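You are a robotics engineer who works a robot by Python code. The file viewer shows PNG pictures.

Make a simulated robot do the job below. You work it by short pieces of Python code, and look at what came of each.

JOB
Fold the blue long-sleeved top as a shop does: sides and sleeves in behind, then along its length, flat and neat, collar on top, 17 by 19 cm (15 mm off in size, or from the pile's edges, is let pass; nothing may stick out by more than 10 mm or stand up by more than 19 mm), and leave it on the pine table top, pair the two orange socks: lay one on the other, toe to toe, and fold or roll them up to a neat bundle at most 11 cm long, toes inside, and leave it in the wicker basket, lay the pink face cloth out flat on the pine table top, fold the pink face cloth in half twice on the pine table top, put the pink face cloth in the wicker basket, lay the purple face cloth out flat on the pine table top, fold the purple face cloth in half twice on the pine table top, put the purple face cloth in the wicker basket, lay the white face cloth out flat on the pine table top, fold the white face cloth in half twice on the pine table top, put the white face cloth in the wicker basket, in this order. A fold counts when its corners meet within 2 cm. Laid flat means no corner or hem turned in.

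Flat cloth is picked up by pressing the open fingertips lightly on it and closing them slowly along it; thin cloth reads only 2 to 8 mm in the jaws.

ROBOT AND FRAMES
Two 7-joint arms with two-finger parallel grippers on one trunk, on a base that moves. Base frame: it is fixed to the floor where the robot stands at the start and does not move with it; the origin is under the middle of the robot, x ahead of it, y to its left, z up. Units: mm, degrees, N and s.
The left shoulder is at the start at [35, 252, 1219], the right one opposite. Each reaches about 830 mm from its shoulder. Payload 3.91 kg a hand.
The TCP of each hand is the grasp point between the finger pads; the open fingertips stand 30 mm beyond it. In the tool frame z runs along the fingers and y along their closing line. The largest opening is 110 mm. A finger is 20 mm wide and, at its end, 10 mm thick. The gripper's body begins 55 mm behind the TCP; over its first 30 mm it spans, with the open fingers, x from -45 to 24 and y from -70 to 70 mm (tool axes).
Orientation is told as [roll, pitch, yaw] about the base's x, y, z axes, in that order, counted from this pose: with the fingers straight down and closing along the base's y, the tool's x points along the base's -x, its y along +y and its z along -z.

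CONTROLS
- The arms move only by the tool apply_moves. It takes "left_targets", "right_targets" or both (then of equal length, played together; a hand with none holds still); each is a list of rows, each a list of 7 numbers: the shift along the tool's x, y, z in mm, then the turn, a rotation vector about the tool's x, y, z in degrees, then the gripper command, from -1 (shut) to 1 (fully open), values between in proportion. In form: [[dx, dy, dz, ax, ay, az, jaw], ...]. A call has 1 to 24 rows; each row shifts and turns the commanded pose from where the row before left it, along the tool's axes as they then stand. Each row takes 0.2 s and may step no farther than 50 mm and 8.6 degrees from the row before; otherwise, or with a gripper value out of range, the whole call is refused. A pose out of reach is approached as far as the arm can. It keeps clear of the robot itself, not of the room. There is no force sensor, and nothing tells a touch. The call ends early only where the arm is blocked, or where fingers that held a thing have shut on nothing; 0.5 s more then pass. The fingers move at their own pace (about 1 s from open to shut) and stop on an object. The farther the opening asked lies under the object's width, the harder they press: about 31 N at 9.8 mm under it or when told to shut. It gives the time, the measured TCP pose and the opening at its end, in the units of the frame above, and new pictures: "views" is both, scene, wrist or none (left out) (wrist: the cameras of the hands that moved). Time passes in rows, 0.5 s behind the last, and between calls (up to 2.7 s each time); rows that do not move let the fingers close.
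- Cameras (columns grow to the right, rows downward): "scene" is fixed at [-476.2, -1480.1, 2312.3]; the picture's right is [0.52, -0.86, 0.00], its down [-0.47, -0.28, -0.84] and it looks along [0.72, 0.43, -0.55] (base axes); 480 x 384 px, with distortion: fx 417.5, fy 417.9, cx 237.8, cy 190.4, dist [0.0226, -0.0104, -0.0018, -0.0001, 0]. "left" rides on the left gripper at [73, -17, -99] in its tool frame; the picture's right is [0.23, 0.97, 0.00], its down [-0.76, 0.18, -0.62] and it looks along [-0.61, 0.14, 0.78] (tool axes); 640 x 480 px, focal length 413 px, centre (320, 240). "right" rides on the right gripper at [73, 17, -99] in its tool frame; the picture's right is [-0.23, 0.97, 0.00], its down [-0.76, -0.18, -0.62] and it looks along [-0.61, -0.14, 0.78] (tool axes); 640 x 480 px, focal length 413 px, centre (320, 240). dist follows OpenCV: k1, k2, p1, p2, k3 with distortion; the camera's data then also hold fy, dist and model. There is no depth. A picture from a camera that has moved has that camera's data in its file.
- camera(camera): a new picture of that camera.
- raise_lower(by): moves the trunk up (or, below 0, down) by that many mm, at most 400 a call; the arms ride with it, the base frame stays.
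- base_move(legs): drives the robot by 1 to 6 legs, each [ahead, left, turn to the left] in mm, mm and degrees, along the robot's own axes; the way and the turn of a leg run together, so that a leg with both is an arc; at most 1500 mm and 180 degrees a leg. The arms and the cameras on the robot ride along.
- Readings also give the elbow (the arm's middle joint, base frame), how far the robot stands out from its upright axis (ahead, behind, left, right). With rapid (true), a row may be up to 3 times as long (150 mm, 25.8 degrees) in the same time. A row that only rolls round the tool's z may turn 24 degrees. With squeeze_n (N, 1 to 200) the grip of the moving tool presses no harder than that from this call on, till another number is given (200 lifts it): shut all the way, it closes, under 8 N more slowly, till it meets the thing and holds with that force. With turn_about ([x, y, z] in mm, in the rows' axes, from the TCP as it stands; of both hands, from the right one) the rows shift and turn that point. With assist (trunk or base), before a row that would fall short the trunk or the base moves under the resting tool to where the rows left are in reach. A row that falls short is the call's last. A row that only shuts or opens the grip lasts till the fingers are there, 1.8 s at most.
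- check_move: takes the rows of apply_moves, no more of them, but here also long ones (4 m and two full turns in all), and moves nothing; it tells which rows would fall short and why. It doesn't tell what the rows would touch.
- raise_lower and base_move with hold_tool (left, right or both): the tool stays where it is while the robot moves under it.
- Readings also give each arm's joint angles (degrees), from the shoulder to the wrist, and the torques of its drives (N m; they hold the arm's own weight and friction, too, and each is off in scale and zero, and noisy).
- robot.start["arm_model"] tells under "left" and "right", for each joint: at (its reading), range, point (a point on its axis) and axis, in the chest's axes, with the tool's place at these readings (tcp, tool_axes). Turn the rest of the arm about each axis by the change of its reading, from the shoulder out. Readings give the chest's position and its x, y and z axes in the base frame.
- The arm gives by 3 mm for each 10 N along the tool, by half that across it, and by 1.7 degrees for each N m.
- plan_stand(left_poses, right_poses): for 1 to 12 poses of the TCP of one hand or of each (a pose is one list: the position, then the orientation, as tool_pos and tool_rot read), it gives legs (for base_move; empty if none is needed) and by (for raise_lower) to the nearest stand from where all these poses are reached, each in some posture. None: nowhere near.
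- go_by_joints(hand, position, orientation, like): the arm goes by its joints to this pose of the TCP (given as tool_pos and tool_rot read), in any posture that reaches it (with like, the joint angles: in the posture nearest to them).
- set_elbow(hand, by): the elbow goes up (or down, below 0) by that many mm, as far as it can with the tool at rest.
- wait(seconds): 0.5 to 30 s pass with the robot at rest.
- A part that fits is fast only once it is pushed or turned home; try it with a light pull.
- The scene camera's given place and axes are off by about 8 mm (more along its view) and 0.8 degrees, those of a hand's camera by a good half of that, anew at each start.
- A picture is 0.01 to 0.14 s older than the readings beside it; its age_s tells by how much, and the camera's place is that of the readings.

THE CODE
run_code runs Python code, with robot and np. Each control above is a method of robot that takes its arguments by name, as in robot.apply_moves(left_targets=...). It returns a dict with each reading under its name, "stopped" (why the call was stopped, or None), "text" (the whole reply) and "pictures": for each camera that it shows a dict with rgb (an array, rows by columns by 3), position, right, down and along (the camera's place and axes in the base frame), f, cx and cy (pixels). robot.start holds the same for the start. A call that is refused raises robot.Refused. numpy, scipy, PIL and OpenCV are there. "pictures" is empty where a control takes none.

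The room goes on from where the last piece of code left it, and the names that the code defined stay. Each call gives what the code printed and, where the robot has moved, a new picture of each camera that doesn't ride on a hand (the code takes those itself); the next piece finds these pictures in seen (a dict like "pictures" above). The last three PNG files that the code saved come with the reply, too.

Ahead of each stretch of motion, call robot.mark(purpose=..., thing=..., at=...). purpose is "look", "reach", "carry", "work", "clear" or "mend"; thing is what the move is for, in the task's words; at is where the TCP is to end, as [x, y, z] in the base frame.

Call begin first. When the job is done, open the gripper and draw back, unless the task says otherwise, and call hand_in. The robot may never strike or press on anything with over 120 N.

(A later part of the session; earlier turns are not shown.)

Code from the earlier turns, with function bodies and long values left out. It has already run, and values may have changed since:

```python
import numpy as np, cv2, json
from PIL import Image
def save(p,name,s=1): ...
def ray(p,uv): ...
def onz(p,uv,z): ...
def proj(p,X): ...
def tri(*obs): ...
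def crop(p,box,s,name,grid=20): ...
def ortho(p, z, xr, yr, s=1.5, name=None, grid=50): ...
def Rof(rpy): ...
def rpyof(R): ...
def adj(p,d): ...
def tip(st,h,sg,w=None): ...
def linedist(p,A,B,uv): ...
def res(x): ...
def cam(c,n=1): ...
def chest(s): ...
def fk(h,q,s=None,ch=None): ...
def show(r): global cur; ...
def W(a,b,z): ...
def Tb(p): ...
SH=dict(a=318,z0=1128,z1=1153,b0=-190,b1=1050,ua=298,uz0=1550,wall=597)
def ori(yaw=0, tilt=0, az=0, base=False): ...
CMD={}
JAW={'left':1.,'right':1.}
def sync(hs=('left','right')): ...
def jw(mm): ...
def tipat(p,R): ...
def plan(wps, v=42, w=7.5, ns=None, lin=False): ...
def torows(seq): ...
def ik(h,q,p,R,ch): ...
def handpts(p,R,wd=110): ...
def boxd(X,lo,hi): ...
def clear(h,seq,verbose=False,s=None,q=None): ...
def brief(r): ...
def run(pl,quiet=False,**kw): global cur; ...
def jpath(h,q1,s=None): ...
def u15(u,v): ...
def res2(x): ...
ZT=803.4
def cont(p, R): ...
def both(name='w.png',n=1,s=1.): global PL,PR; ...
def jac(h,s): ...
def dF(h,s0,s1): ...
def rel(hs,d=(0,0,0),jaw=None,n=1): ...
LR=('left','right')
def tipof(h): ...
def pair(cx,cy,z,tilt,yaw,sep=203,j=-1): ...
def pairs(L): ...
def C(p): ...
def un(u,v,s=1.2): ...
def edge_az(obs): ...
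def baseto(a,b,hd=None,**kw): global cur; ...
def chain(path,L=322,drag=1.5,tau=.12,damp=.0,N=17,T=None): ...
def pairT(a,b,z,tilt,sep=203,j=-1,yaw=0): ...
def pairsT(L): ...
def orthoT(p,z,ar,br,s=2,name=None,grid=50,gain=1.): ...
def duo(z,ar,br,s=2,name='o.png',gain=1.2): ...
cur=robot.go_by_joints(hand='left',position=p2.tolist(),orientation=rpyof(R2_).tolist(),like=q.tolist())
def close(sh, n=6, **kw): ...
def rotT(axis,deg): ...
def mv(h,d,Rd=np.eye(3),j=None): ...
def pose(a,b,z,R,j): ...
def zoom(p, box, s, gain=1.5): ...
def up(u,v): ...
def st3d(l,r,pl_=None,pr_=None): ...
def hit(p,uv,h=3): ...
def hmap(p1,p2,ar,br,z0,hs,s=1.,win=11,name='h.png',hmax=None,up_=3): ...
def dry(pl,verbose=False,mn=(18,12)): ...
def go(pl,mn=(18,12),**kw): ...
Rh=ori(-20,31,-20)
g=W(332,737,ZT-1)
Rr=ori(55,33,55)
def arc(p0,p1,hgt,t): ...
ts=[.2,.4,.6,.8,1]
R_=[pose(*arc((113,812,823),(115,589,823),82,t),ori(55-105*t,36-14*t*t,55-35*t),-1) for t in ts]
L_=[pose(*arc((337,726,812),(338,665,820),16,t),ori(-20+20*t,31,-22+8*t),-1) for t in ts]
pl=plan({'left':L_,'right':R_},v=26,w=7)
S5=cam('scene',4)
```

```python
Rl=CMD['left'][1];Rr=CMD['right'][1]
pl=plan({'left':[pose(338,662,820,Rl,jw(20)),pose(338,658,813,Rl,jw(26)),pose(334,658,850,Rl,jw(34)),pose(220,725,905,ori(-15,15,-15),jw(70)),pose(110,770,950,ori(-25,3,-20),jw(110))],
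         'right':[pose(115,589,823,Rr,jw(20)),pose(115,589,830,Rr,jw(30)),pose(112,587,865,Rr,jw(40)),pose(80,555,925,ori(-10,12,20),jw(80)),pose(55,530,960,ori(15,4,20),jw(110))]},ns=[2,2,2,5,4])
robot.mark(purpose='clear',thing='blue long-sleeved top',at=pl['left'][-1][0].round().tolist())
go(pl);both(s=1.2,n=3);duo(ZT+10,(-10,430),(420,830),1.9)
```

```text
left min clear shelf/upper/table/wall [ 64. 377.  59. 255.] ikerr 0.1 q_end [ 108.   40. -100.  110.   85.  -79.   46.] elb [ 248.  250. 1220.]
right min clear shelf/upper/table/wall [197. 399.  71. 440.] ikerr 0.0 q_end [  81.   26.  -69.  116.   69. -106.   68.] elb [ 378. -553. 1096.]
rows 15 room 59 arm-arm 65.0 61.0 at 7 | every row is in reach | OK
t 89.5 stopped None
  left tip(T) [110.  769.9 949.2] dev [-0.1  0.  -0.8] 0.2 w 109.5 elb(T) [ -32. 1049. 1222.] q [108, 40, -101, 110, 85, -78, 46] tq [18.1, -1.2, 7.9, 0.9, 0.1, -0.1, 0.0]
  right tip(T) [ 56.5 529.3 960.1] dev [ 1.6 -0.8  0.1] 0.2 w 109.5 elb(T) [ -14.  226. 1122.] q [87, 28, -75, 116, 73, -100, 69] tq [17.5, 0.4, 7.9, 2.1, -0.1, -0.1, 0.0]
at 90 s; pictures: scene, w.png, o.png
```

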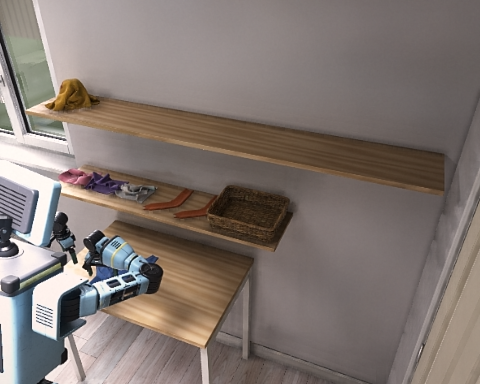

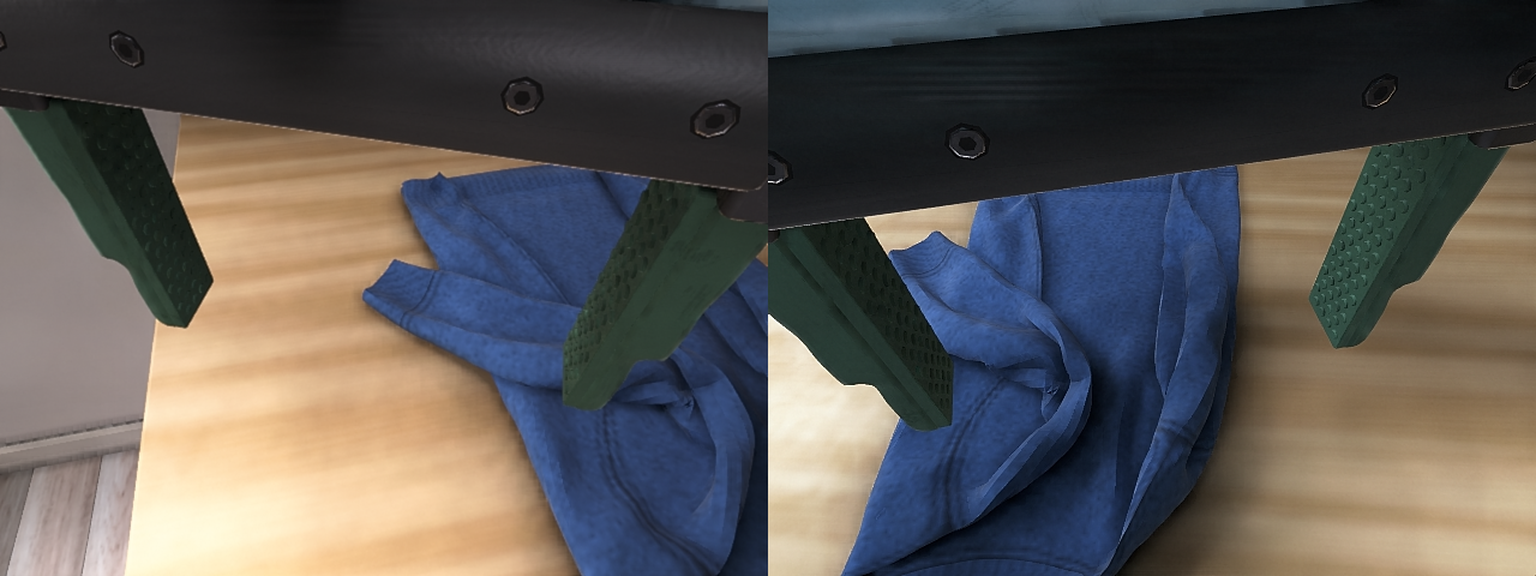

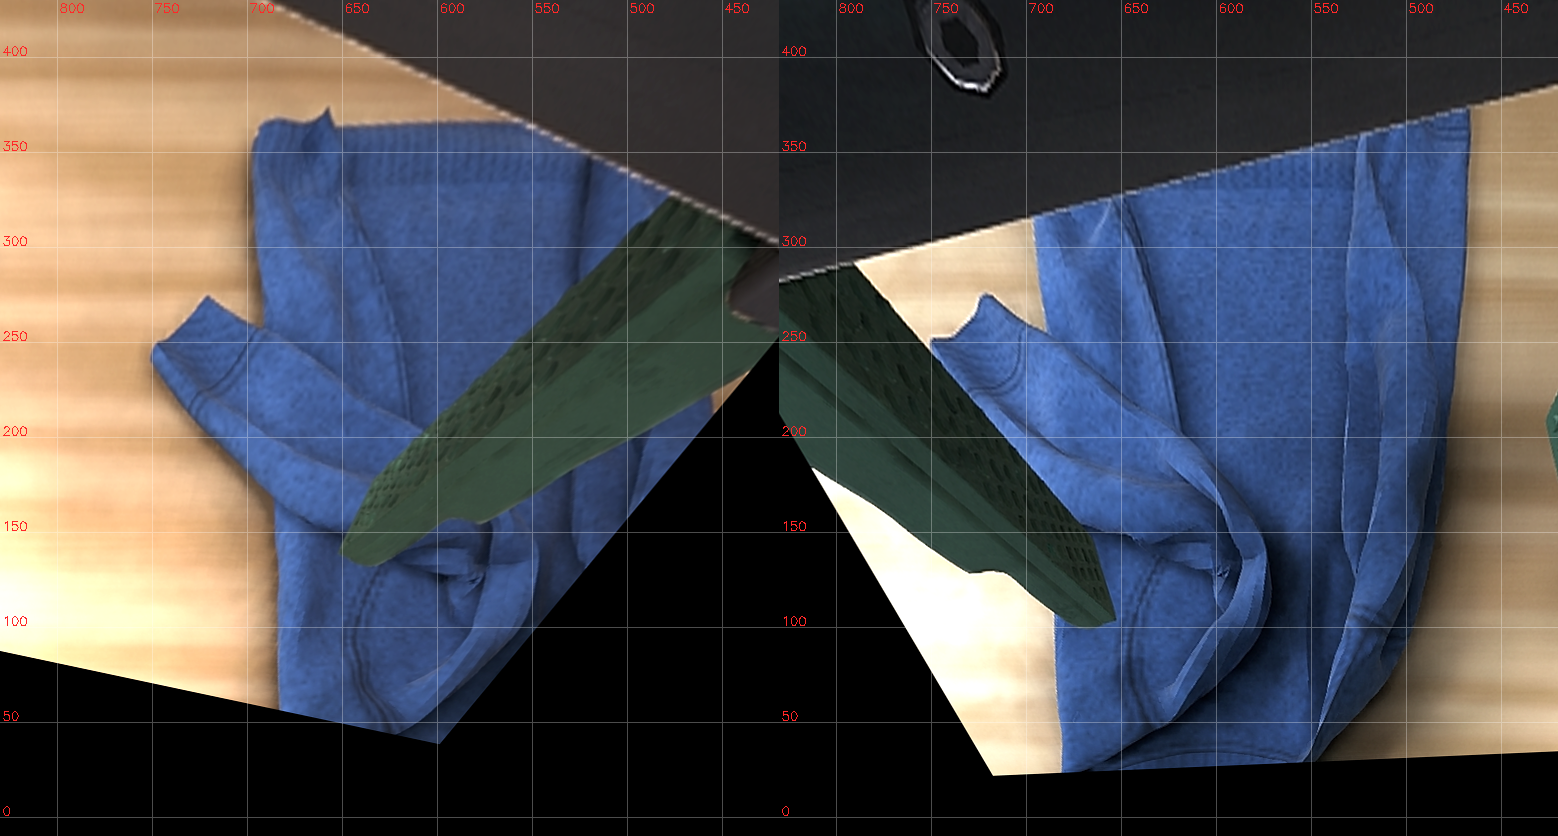

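```python
PLb,PRb=PL,PR
print(st3d((330,216),(138,193)),st3d((302,245),(102,209)))
Rc=ori(-45,22,-45);g=W(251,737,ZT-1)
pl=plan({'left':[pose(205,755,890,ori(-38,14,-38),jw(60)),(cont(g+[0,0,24],Rc),Rc,jw(32)),(cont(g,Rc),Rc,jw(32))]},v=[40,30,10])
robot.mark(purpose='reach',thing='blue long-sleeved top',at=cont(g,Rc).round().tolist())
go(pl);both(s=1.2)
```

```text
(array([270.9, 720.4,  13. ]), 0.1) (array([248.4, 749.5,   9.3]), 1.9)
left min clear shelf/upper/table/wall [ 91. 377.  72. 288.] ikerr 0.2 q_end [  90.   27. -100.   73.   79.  -47.    5.] elb [ 279.  189. 1126.]
rows 8 room 72 arm-arm 93.0 106.0 at 0 | every row is in reach | OK
t 91.4 stopped None
  left tip(T) [257.8 730.1 809.3] dev [ 0.4 -0.6  3.3] 0.2 w 31.8 elb(T) [ -11.  983. 1128.] q [90, 27, -100, 73, 79, -47, 5] tq [17.9, -1.0, 5.5, 1.6, 0.0, 0.1, 0.0]
  right tip(T) [ 55.9 529.7 960.3] dev [ 1.  -0.4  0.3] 0.2 w 109.5 elb(T) [ -15.  226. 1122.] q [87, 27, -75, 116, 73, -100, 69] tq [16.9, 1.6, 8.1, 1.9, -0.1, 0.2, -0.1]
at 91 s; pictures: scene, w.png
```

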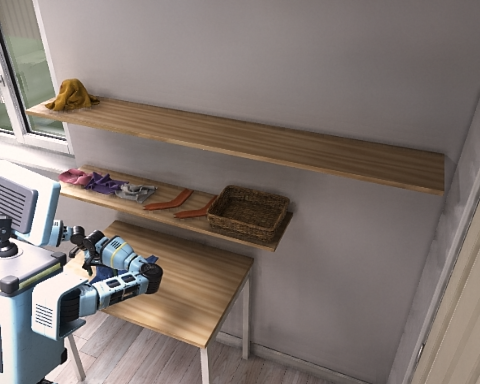

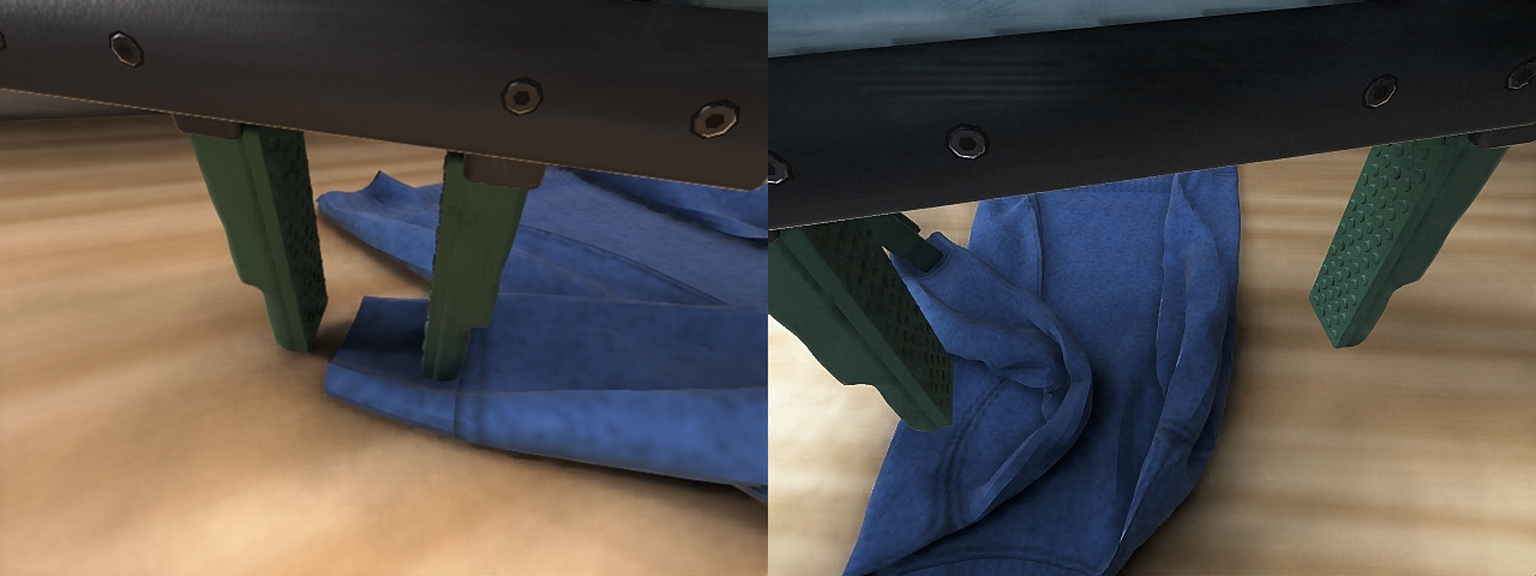

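```python
close({'left':(-8,-8,0)},n=5,quiet=True);print(cur['left_gripper_width'])
assert cur['left_gripper_width']>.8
pl=plan({'left':[pose(248,705,850,ori(-52,24,-45),-1),pose(272,630,880,ori(-78,28,-38),-1),pose(306,562,852,ori(-104,34,-32),-1),pose(316,566,822,ori(-106,35,-30),-1)]},v=[20,28,28,16])
robot.mark(purpose='work',thing='blue long-sleeved top',at=pl['left'][-1][0].round().tolist())
go(pl);both(s=1.2,n=2)
```

```text
2.4
left min clear shelf/upper/table/wall [ 85. 415.  46. 264.] ikerr 0.0 q_end [  92.    1. -108.   51.   67.  -36.  -38.] elb [ 323.   45. 1125.]
rows 12 room 46 arm-arm 161.0 55.0 at 12 | every row is in reach | OK
t 95.7 stopped None
  left tip(T) [315.9 564.8 822.6] dev [-0.2 -1.   0.5] 0.5 w 2.4 elb(T) [  14.  836. 1126.] q [92, 1, -109, 52, 67, -35, -38] tq [22.6, -1.3, 5.5, 0.6, -0.4, 0.3, 0.1]
  right tip(T) [ 56.4 529.6 959.8] dev [ 1.5 -0.4 -0.2] 0.2 w 109.5 elb(T) [ -15.  226. 1122.] q [87, 27, -75, 116, 73, -100, 69] tq [17.6, 1.5, 7.9, 2.0, -0.0, -0.0, 0.0]
at 96 s; pictures: scene, w.png
```

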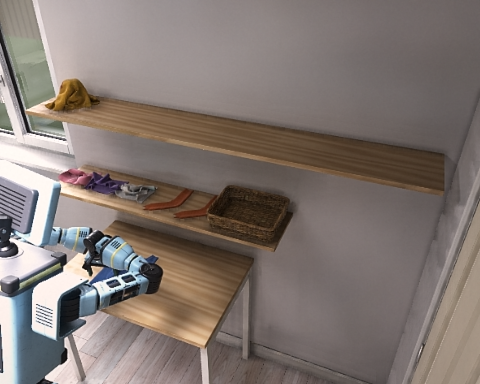

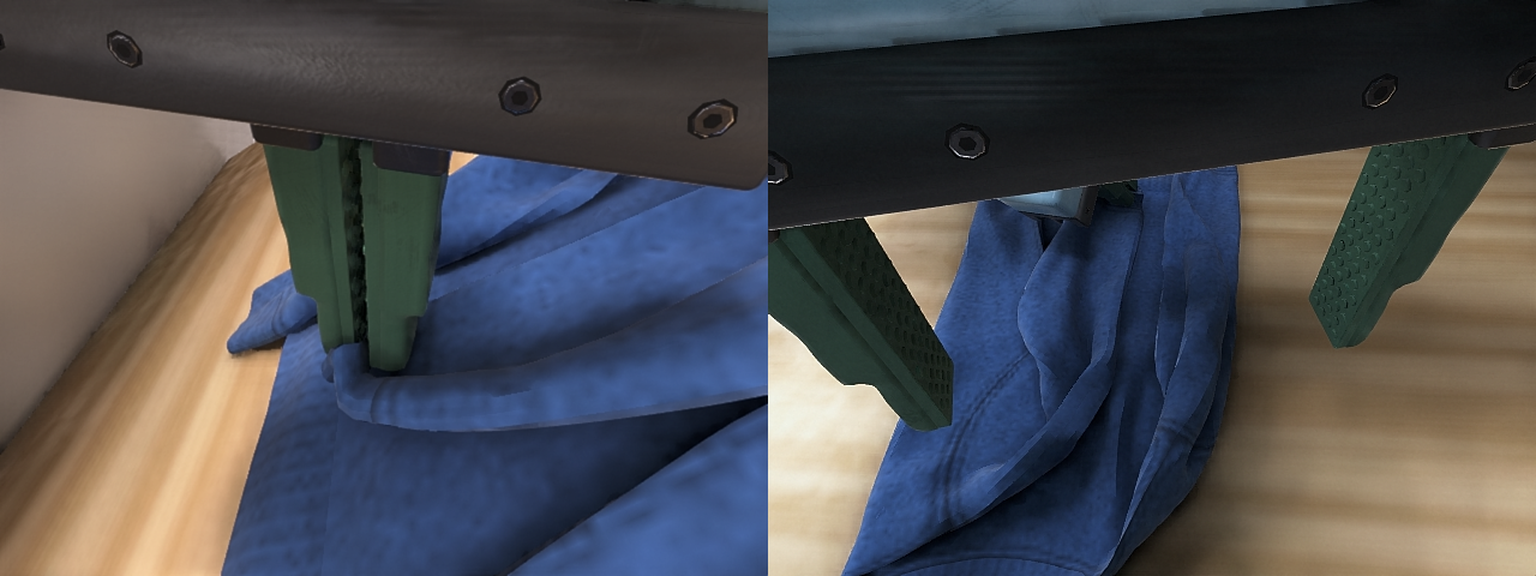

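```python
Rl=CMD['left'][1]
pl=plan({'left':[pose(322,565,826,Rl,jw(22)),pose(316,572,866,Rl,jw(36)),pose(215,625,915,ori(-60,18,-30),jw(70)),pose(105,680,950,ori(-25,6,-20),jw(110))],
         'right':[mv('right',(0,0,0)),mv('right',(0,-8,0)),pose(65,490,960,ori(15,4,20),1),pose(72,455,960,ori(15,4,20),1)]},ns=[2,2,6,5])
robot.mark(purpose='clear',thing='blue long-sleeved top',at=pl['left'][-1][0].round().tolist())
go(pl);both(s=1.2,n=4);duo(ZT+10,(-10,430),(420,830),1.9)
H,Q=hmap(PL,PR,(20,380),(450,720),ZT,np.arange(-2,44,1.),up_=3,win=9)
```

```text
left min clear shelf/upper/table/wall [ 72. 379.  46. 258.] ikerr 0.2 q_end [ 107.   27. -100.  107.   82.  -78.   56.] elb [ 293.  189. 1218.]
right min clear shelf/upper/table/wall [192. 390. 239. 474.] ikerr 0.1 q_end [ 86.  39. -73. 118.  74. -98.  60.] elb [ 362. -628. 1130.]
rows 15 room 47 arm-arm 55.0 47.0 at 12 | every row is in reach | OK
t 99.2 stopped None
  left tip(T) [105.  679.9 949.9] dev [-0.1  0.1 -0.1] 0.5 w 109.8 elb(T) [   3.  984. 1216.] q [107, 27, -99, 108, 82, -78, 57] tq [18.8, -0.6, 7.8, 1.0, 0.0, -0.0, 0.0]
  right tip(T) [ 73.1 454.5 960.1] dev [ 1.1 -0.6  0.1] 0.3 w 109.5 elb(T) [ -48.  164. 1129.] q [86, 40, -72, 118, 74, -98, 59] tq [17.2, 2.0, 7.8, 2.0, -0.1, -0.0, -0.0]
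at 99 s; pictures: scene, w.png, o.png, h.png
```

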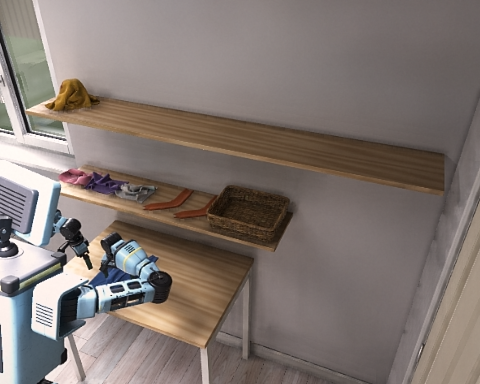

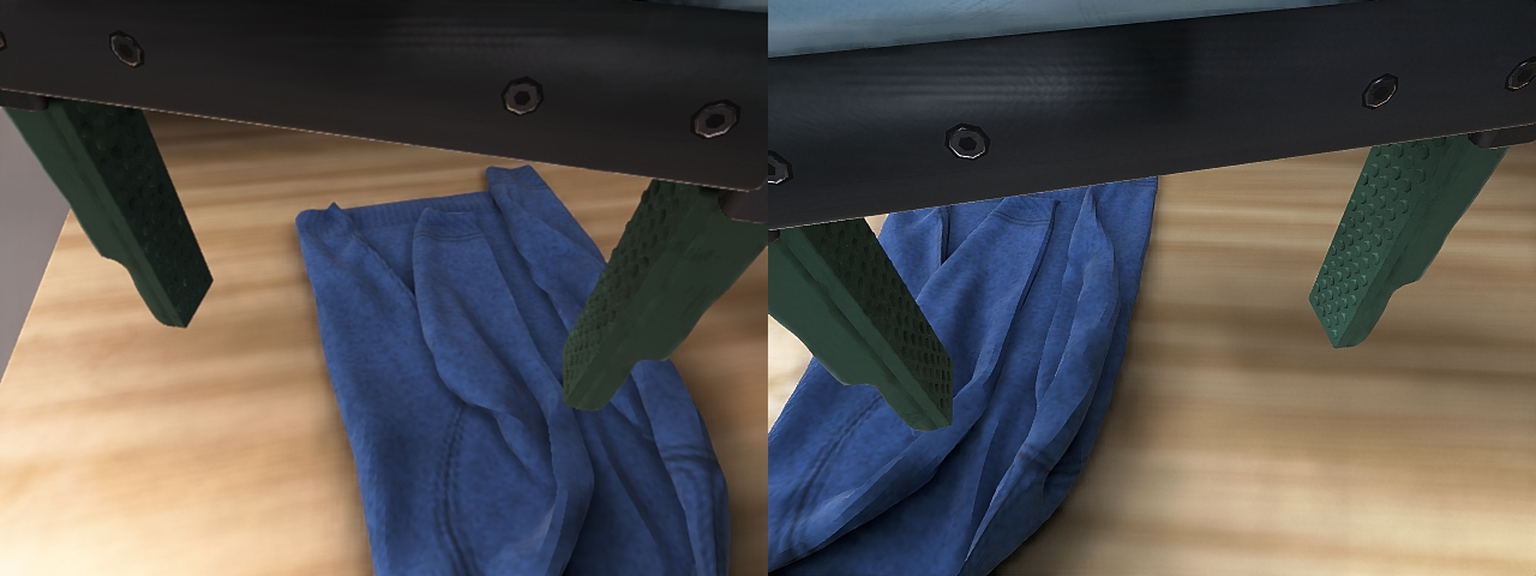

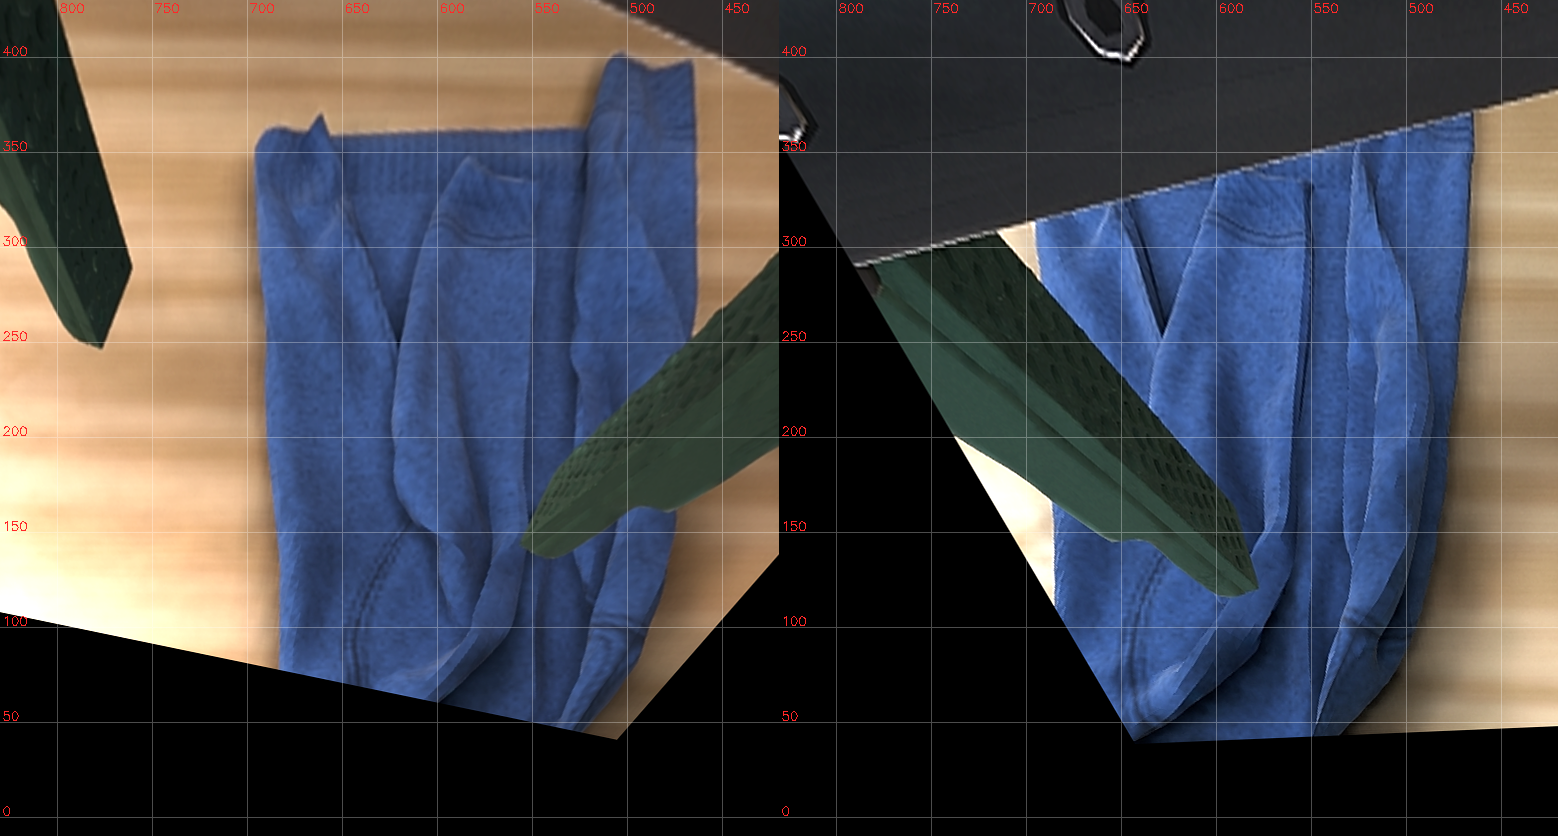

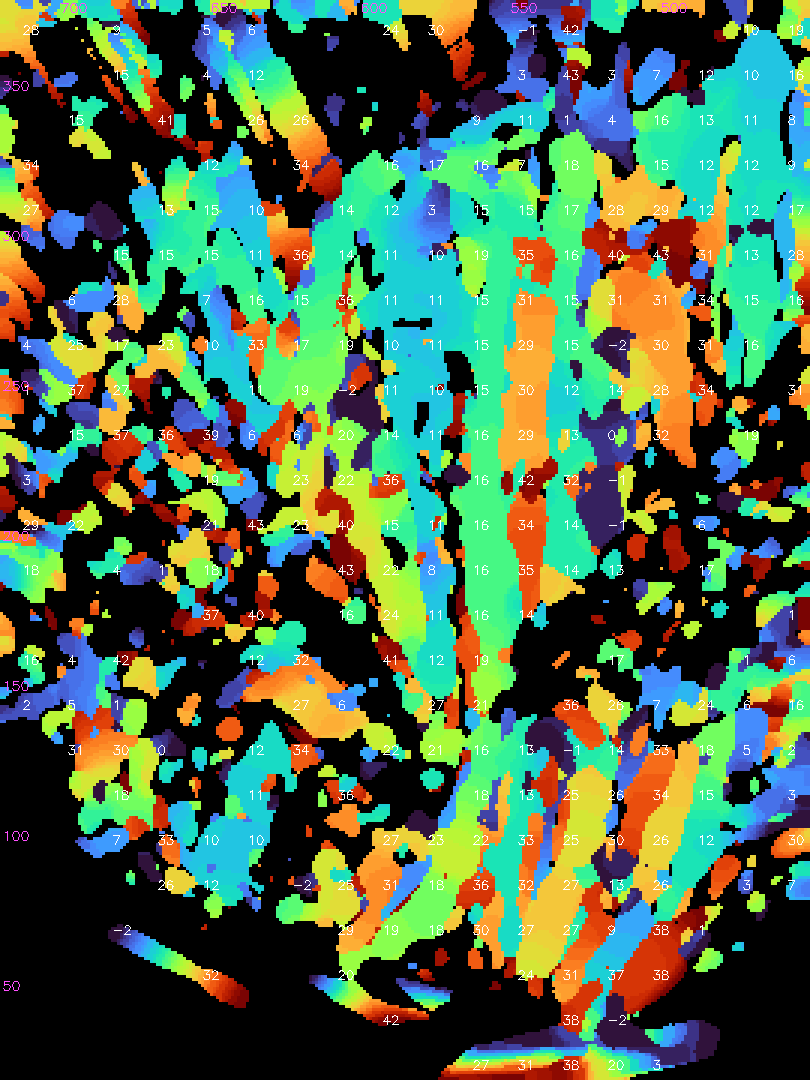

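```python
both(n=10)
Image.fromarray(np.hstack([zoom(PL,(390,120,640,480),3.4,1.7),zoom(PR,(130,120,340,480),3.4,1.7)])).save('a.png')
```

```text
at 99 s; pictures: w.png, a.png
```

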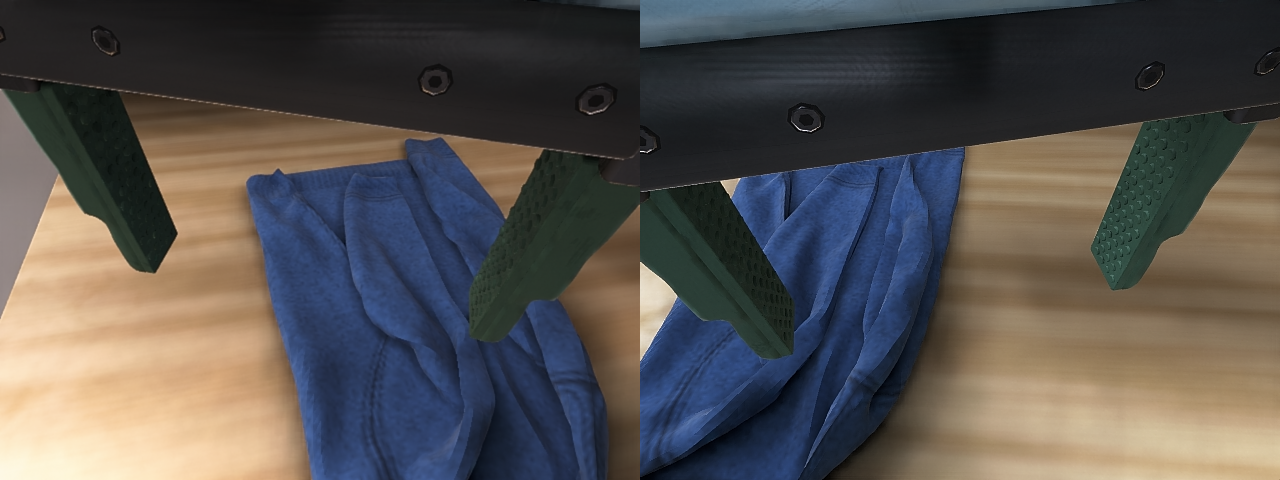

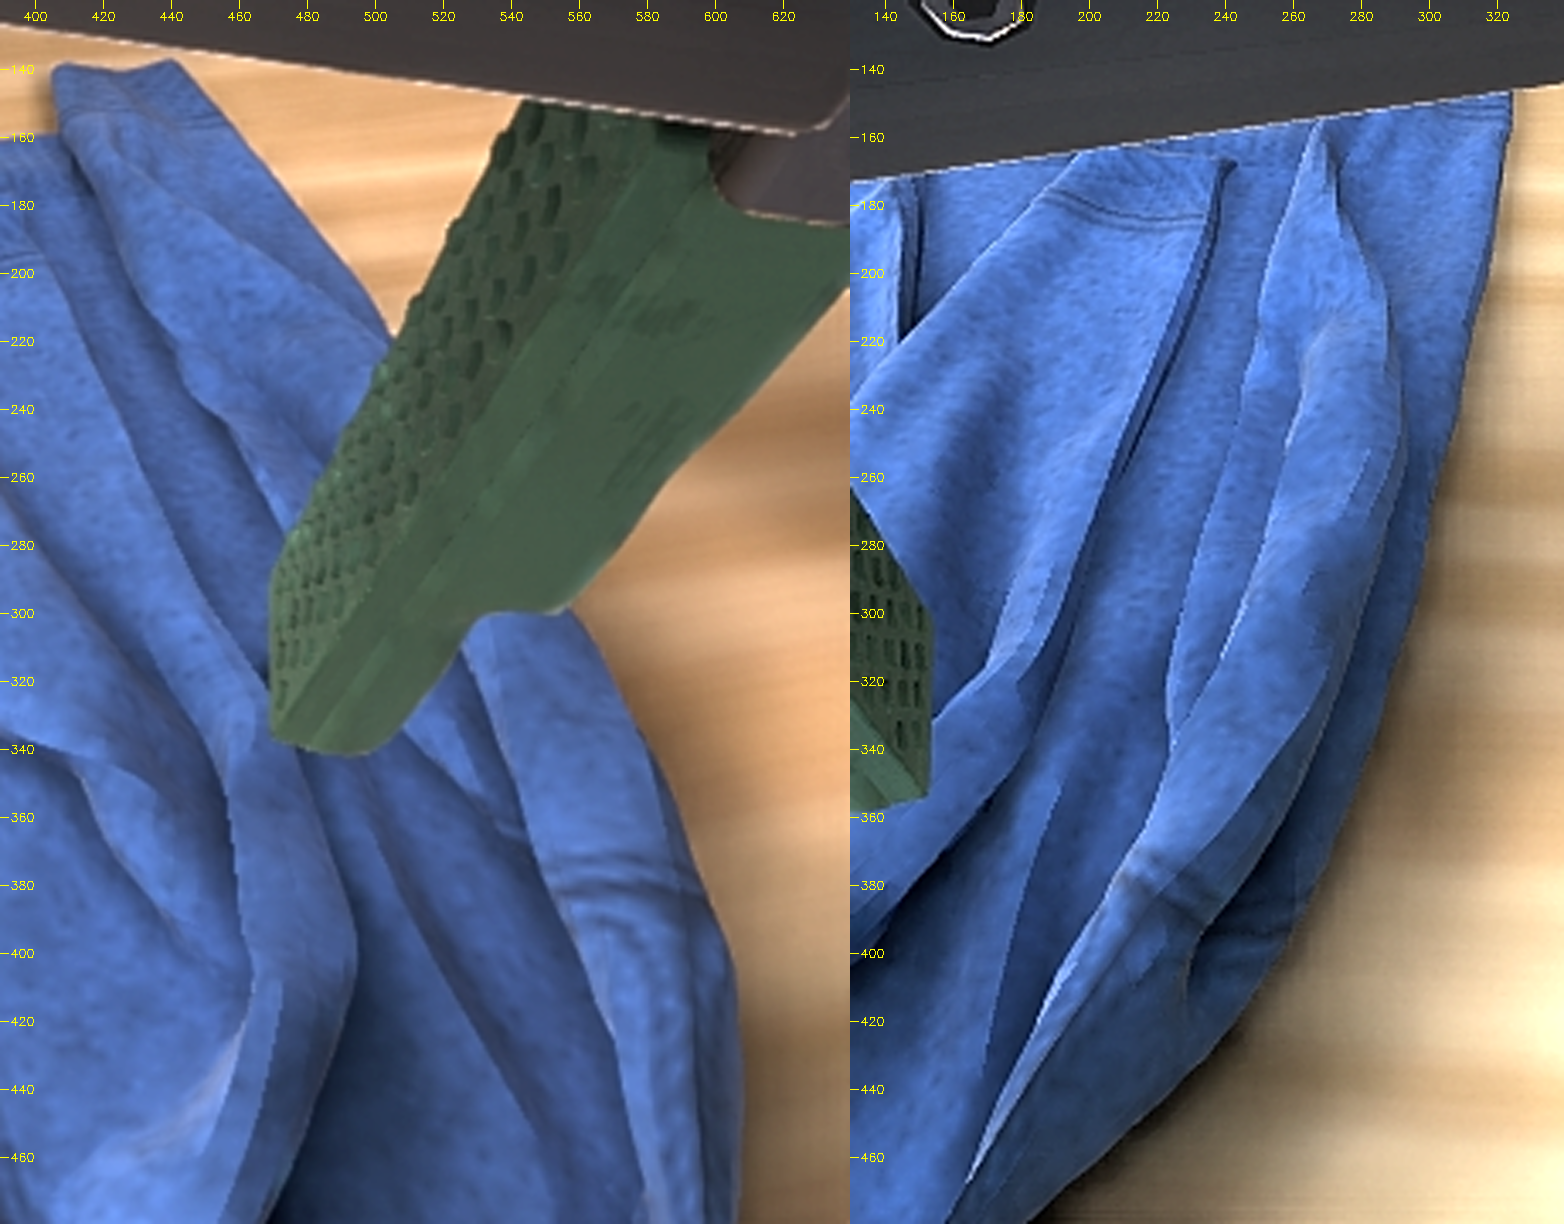

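```python
print(hit(PR,[(236,388),(255,355),(273,320),(285,285),(293,250),(289,215)],24).tolist())
print(hit(PR,[(212,377),(228,335),(242,305),(252,275),(262,235)],32).tolist())
print('right outline',hit(PR,[(262,390),(285,330),(302,270),(315,200)],6).tolist())
Rg=ori(0,22,-15)
pl=plan({'left':[pose(125,590,925,ori(-12,14,-18),jw(80)),pose(168,506,874,Rg,jw(34))],
         'right':[pose(160,365,950,ori(30,10,25),jw(80)),pose(275,318,905,ori(50,22,35),jw(60))]},v=36)
robot.mark(purpose='reach',thing='blue long-sleeved top',at=W(178,502,845).round().tolist())
go(pl);PRc=PR;both(s=1.2,n=3)
```

```text
[[92.5, 509.9], [115.3, 501.2], [142.3, 492.4], [173.0, 487.0], [208.1, 484.0], [248.6, 491.2]]
[[95.7, 524.2], [125.1, 519.9], [149.0, 514.5], [175.7, 511.6], [216.8, 509.8]]
right outline [[99.0, 496.5], [144.8, 485.6], [201.6, 477.2], [288.2, 470.9]]
left min clear shelf/upper/table/wall [157. 379. 134. 422.] ikerr 0.0 q_end [  97.   -2. -102.   78.   61.  -69.   89.] elb [ 332.   29. 1155.]
right min clear shelf/upper/table/wall [ 58. 368. 165. 274.] ikerr 0.2 q_end [ 82.  45. -69.  79.  74. -67. -20.] elb [ 343. -656. 1122.]
rows 8 room 58 arm-arm 71.0 75.0 at 0 | every row is in reach | OK
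t 101.3 stopped None
  left tip(T) [167.4 506.2 874. ] dev [-0.6  0.2 -0. ] 0.1 w 34.2 elb(T) [  19.  818. 1155.] q [96, -2, -102, 78, 60, -69, 89] tq [20.4, -1.9, 7.6, 2.0, -0.5, 0.2, 0.1]
  right tip(T) [275.9 317.7 905. ] dev [ 0.9 -0.2 -0. ] 0.2 w 60.3 elb(T) [ -70.  140. 1124.] q [82, 45, -70, 78, 74, -67, -20] tq [19.7, 4.8, 7.6, 2.5, -0.1, 0.4, 0.0]
at 101 s; pictures: scene, w.png
```

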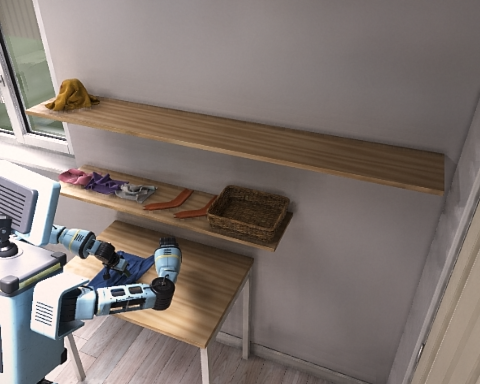

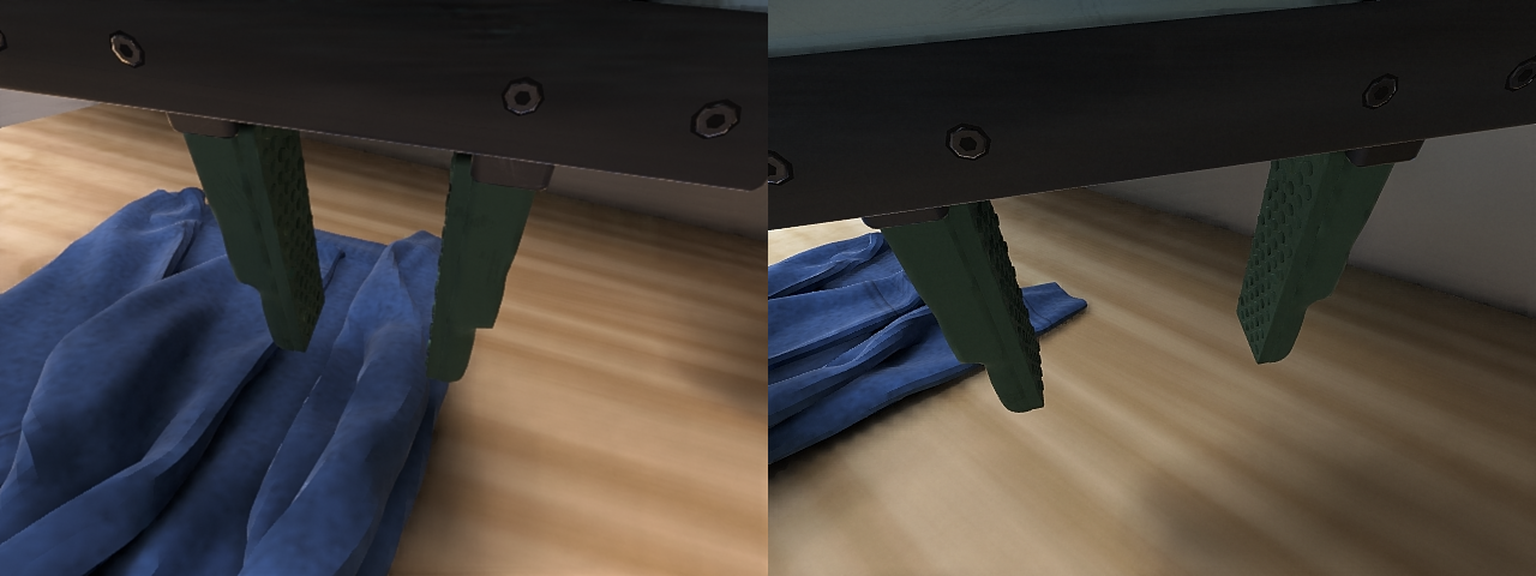

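```python
Image.fromarray(np.hstack([zoom(PL,(180,180,400,480),3.4,1.7),zoom(PR,(0,180,220,480),3.4,1.7)])).save('a.png')
def uvp(p,a,b,h): return np.round(np.array([639,479])-proj(C(p),W(a,b,ZT+h))[0]).tolist()
for a,b in((175,487),(208,484),(248,491)):
    print(a,b,[uvp(PL,a,b,h) for h in(16,24,32)],[uvp(PR,a,b,h) for h in(16,24,32)])
```

```text
175 487 [[334.0, 381.0], [338.0, 369.0], [342.0, 356.0]] [[-79.0, 401.0], [-86.0, 390.0], [-94.0, 378.0]]
208 484 [[350.0, 332.0], [354.0, 321.0], [357.0, 308.0]] [[-1.0, 364.0], [-6.0, 354.0], [-12.0, 343.0]]
248 491 [[347.0, 283.0], [350.0, 273.0], [353.0, 261.0]] [[68.0, 321.0], [64.0, 311.0], [60.0, 301.0]]
at 101 s; pictures: a.png
```

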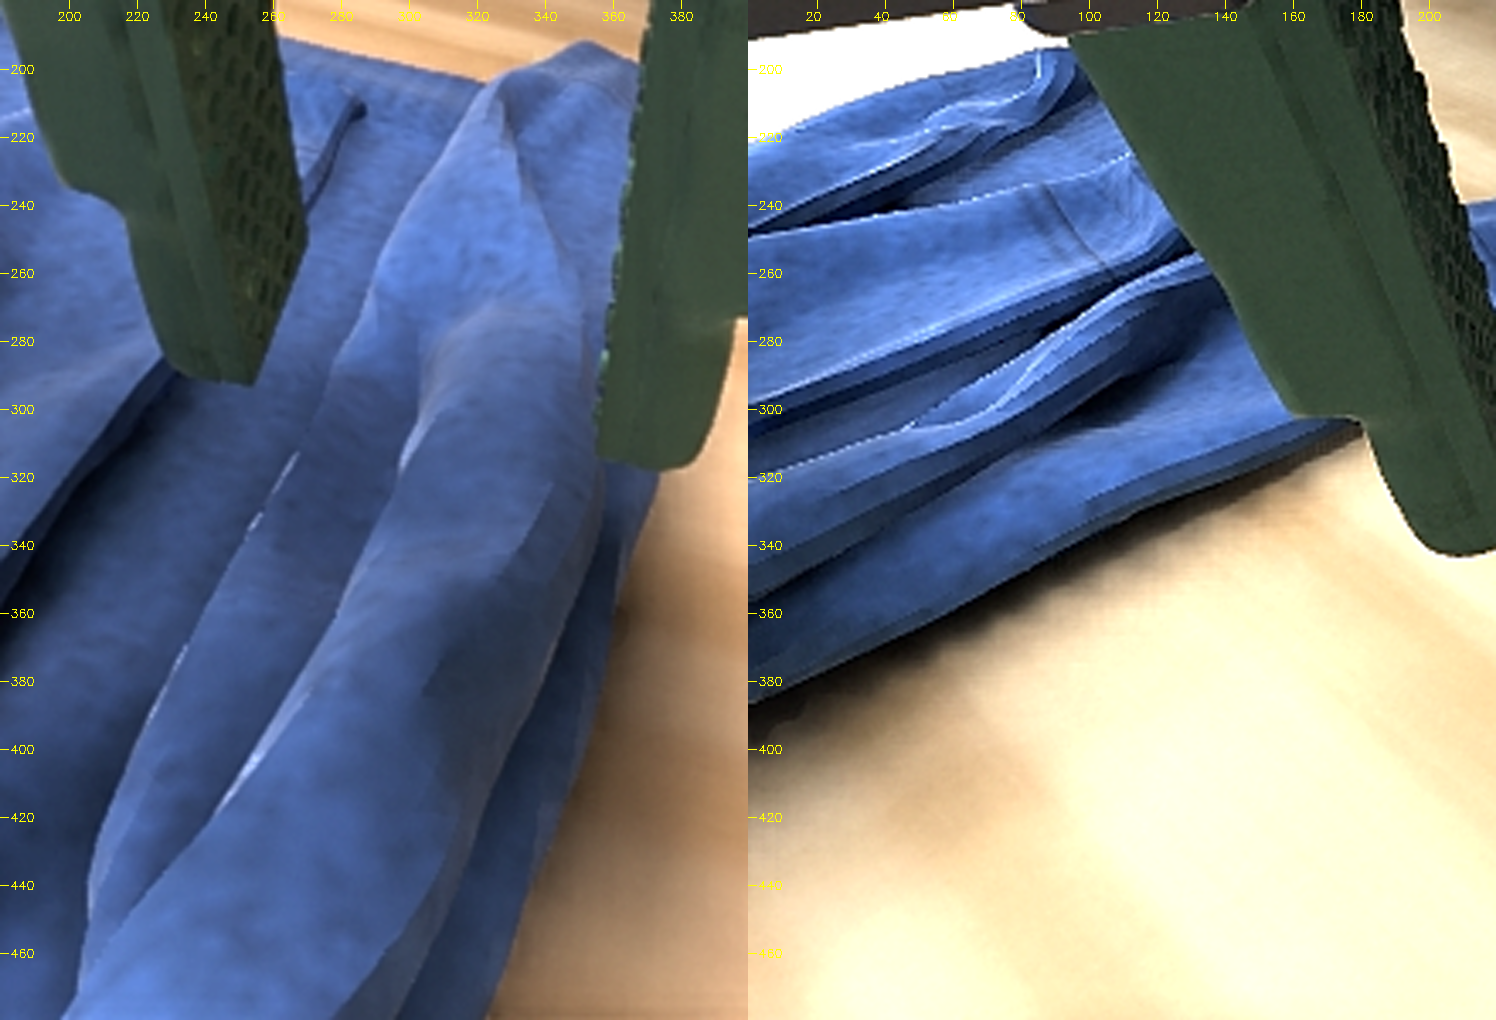

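```python
Rg=ori(-4,22,-4);g=W(180,494,ZT+9)
pl=plan({'left':[(cont(g+[0,0,28],Rg),Rg,jw(29)),(cont(g,Rg),Rg,jw(29))]},v=[22,13])
go(pl);both('w0.png');
close({'left':(0,5,0)},n=5);both(s=1.2)
```

```text
left min clear shelf/upper/table/wall [172. 422.  82. 398.] ikerr 0.3 q_end [  91.  -10. -106.   61.   60.  -65.   79.] elb [ 321.  -22. 1124.]
rows 4 room 82 arm-arm 83.0 66.0 at 2 | every row is in reach | OK
t 103.0 stopped None
  left tip(T) [189.1 492.6 816.6] dev [ 0.2 -0.7  0.6] 0.3 w 29.1 elb(T) [   1.  771. 1122.] q [90, -10, -106, 61, 59, -65, 79] tq [20.0, -4.1, 6.3, 1.8, -0.4, -0.0, 0.1]
  right tip(T) [276.1 317.3 904.7] dev [ 1.1 -0.6 -0.3] 0.2 w 60.3 elb(T) [ -71.  139. 1124.] q [82, 45, -70, 78, 74, -67, -20] tq [19.9, 3.9, 8.2, 2.0, -0.0, 0.4, -0.1]
t 104.3 stopped None
  left tip(T) [188.9 497.5 816.5] dev [-0.1 -0.8  0.5] 0.4 w 3.3 elb(T) [   3.  777. 1122.] q [90, -9, -106, 62, 58, -66, 80] tq [20.1, -3.1, 6.4, 1.6, -0.3, 0.0, 0.0]
  right tip(T) [276.  317.3 904.7] dev [ 1.  -0.6 -0.3] 0.2 w 60.3 elb(T) [ -71.  139. 1124.] q [82, 45, -70, 78, 74, -67, -20] tq [20.6, 4.4, 8.4, 3.0, -0.0, 0.4, 0.0]
at 104 s; pictures: scene, w0.png, w.png
```

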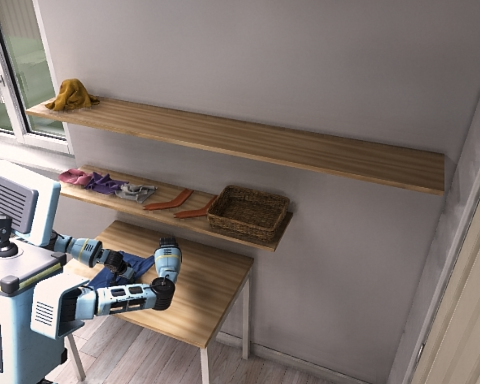

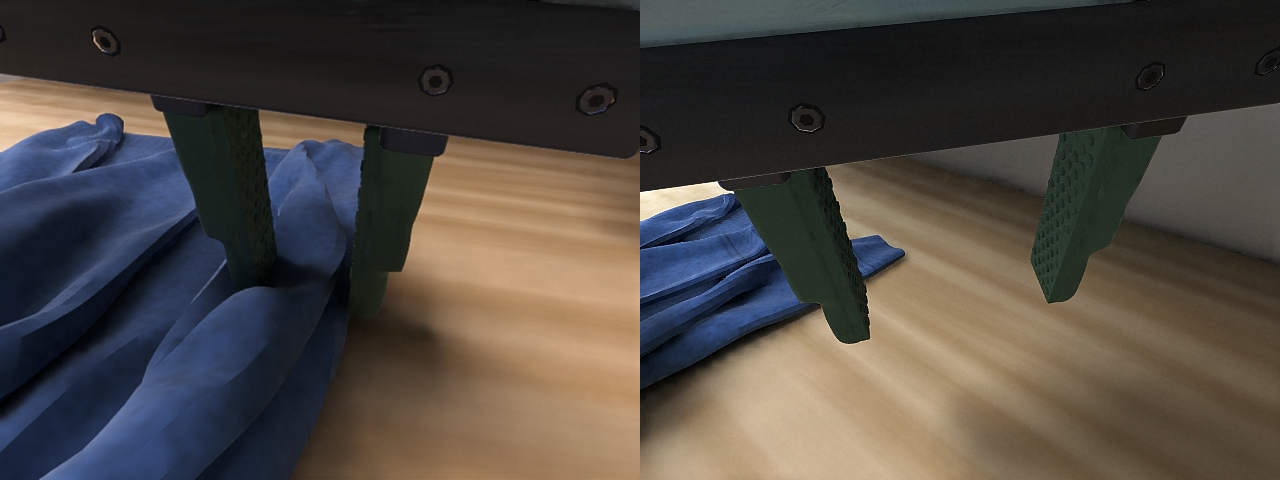

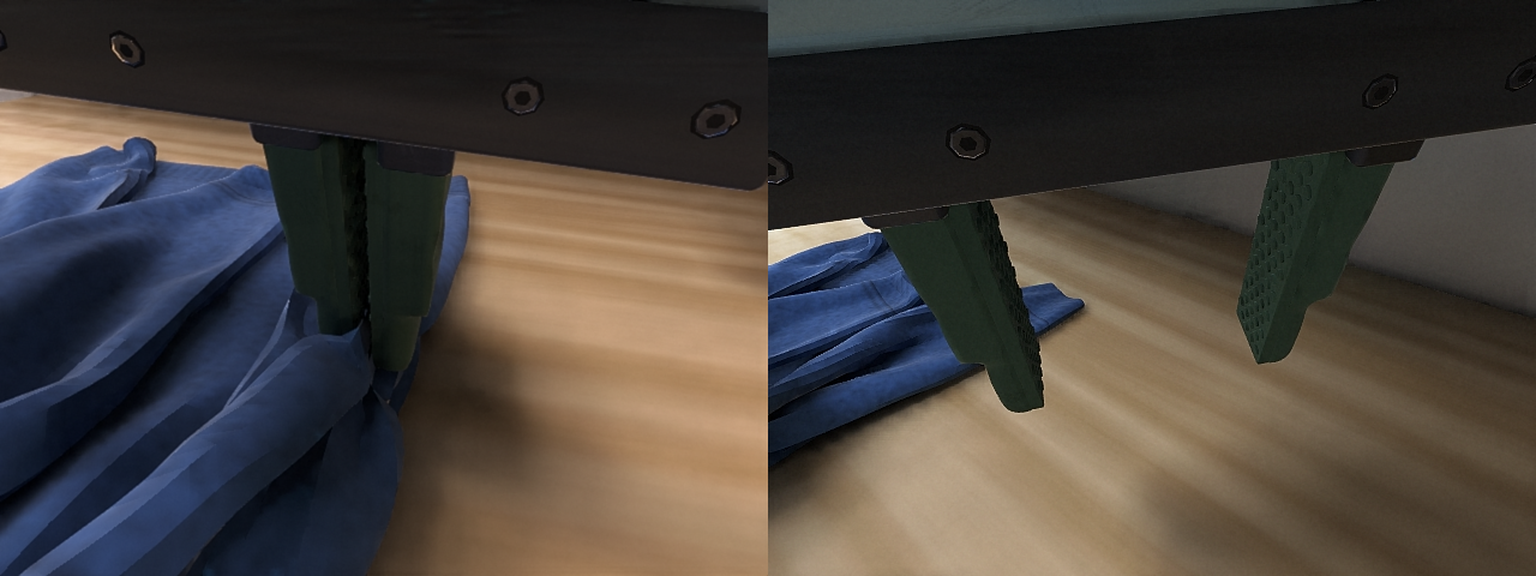

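```python
pl=plan({'left':[pose(178,495,852,ori(-12,22,-12),-1)]},v=16)
robot.mark(purpose='work',thing='blue long-sleeved top',at=W(113,408,850).round().tolist())
go(pl);both(s=1.2)
```

```text
left min clear shelf/upper/table/wall [179. 433.  82. 398.] ikerr 0.3 q_end [  95.   -6. -104.   71.   61.  -67.   75.] elb [ 329.    6. 1145.]
rows 3 room 94 arm-arm 77.0 79.0 at 0 | every row is in reach | OK
t 105.3 stopped None
  left tip(T) [177.8 494.6 852. ] dev [-0.3 -0.4 -0. ] 0.2 w 3.3 elb(T) [  13.  795. 1147.] q [95, -6, -105, 71, 61, -66, 75] tq [20.5, -2.7, 7.2, 1.3, -0.4, 0.1, 0.1]
  right tip(T) [276.  317.3 904.9] dev [ 1.  -0.6 -0.1] 0.2 w 60.3 elb(T) [ -70.  139. 1123.] q [82, 45, -70, 78, 74, -67, -20] tq [19.6, 3.8, 8.3, 2.3, -0.0, 0.4, -0.0]
at 105 s; pictures: scene, w.png
```

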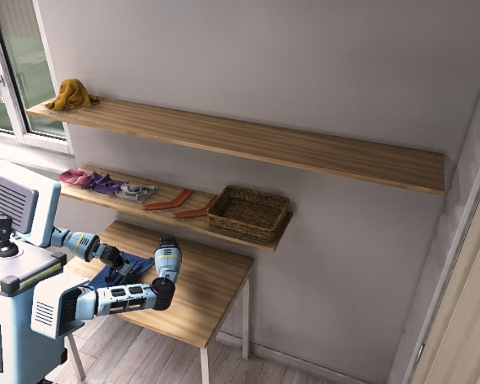

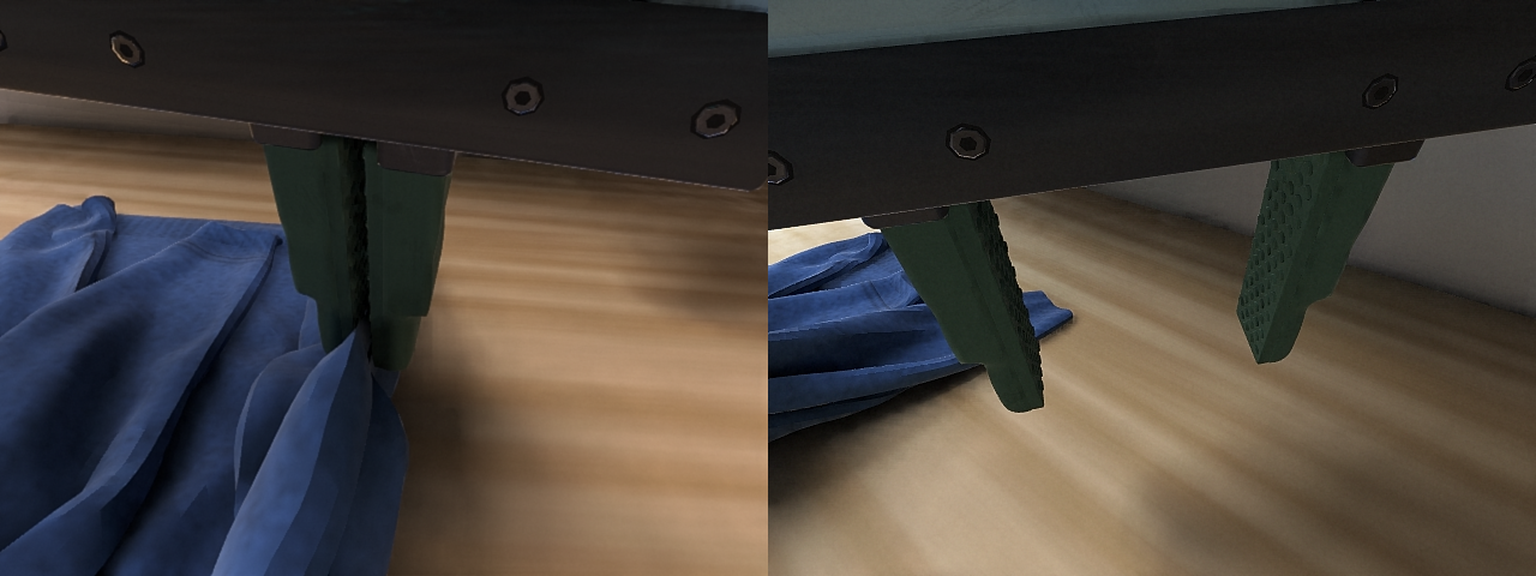

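```python
both(n=6)
Image.fromarray(np.hstack([zoom(PL,(180,230,380,480),4,2.0),zoom(PR,(0,180,200,430),4,2.0)])).save('a.png')
S5=cam('scene',6);crop(S5,(70,230,190,320),9,'s.png',10)
```

```text
at 105 s; pictures: w.png, a.png, s.png
```

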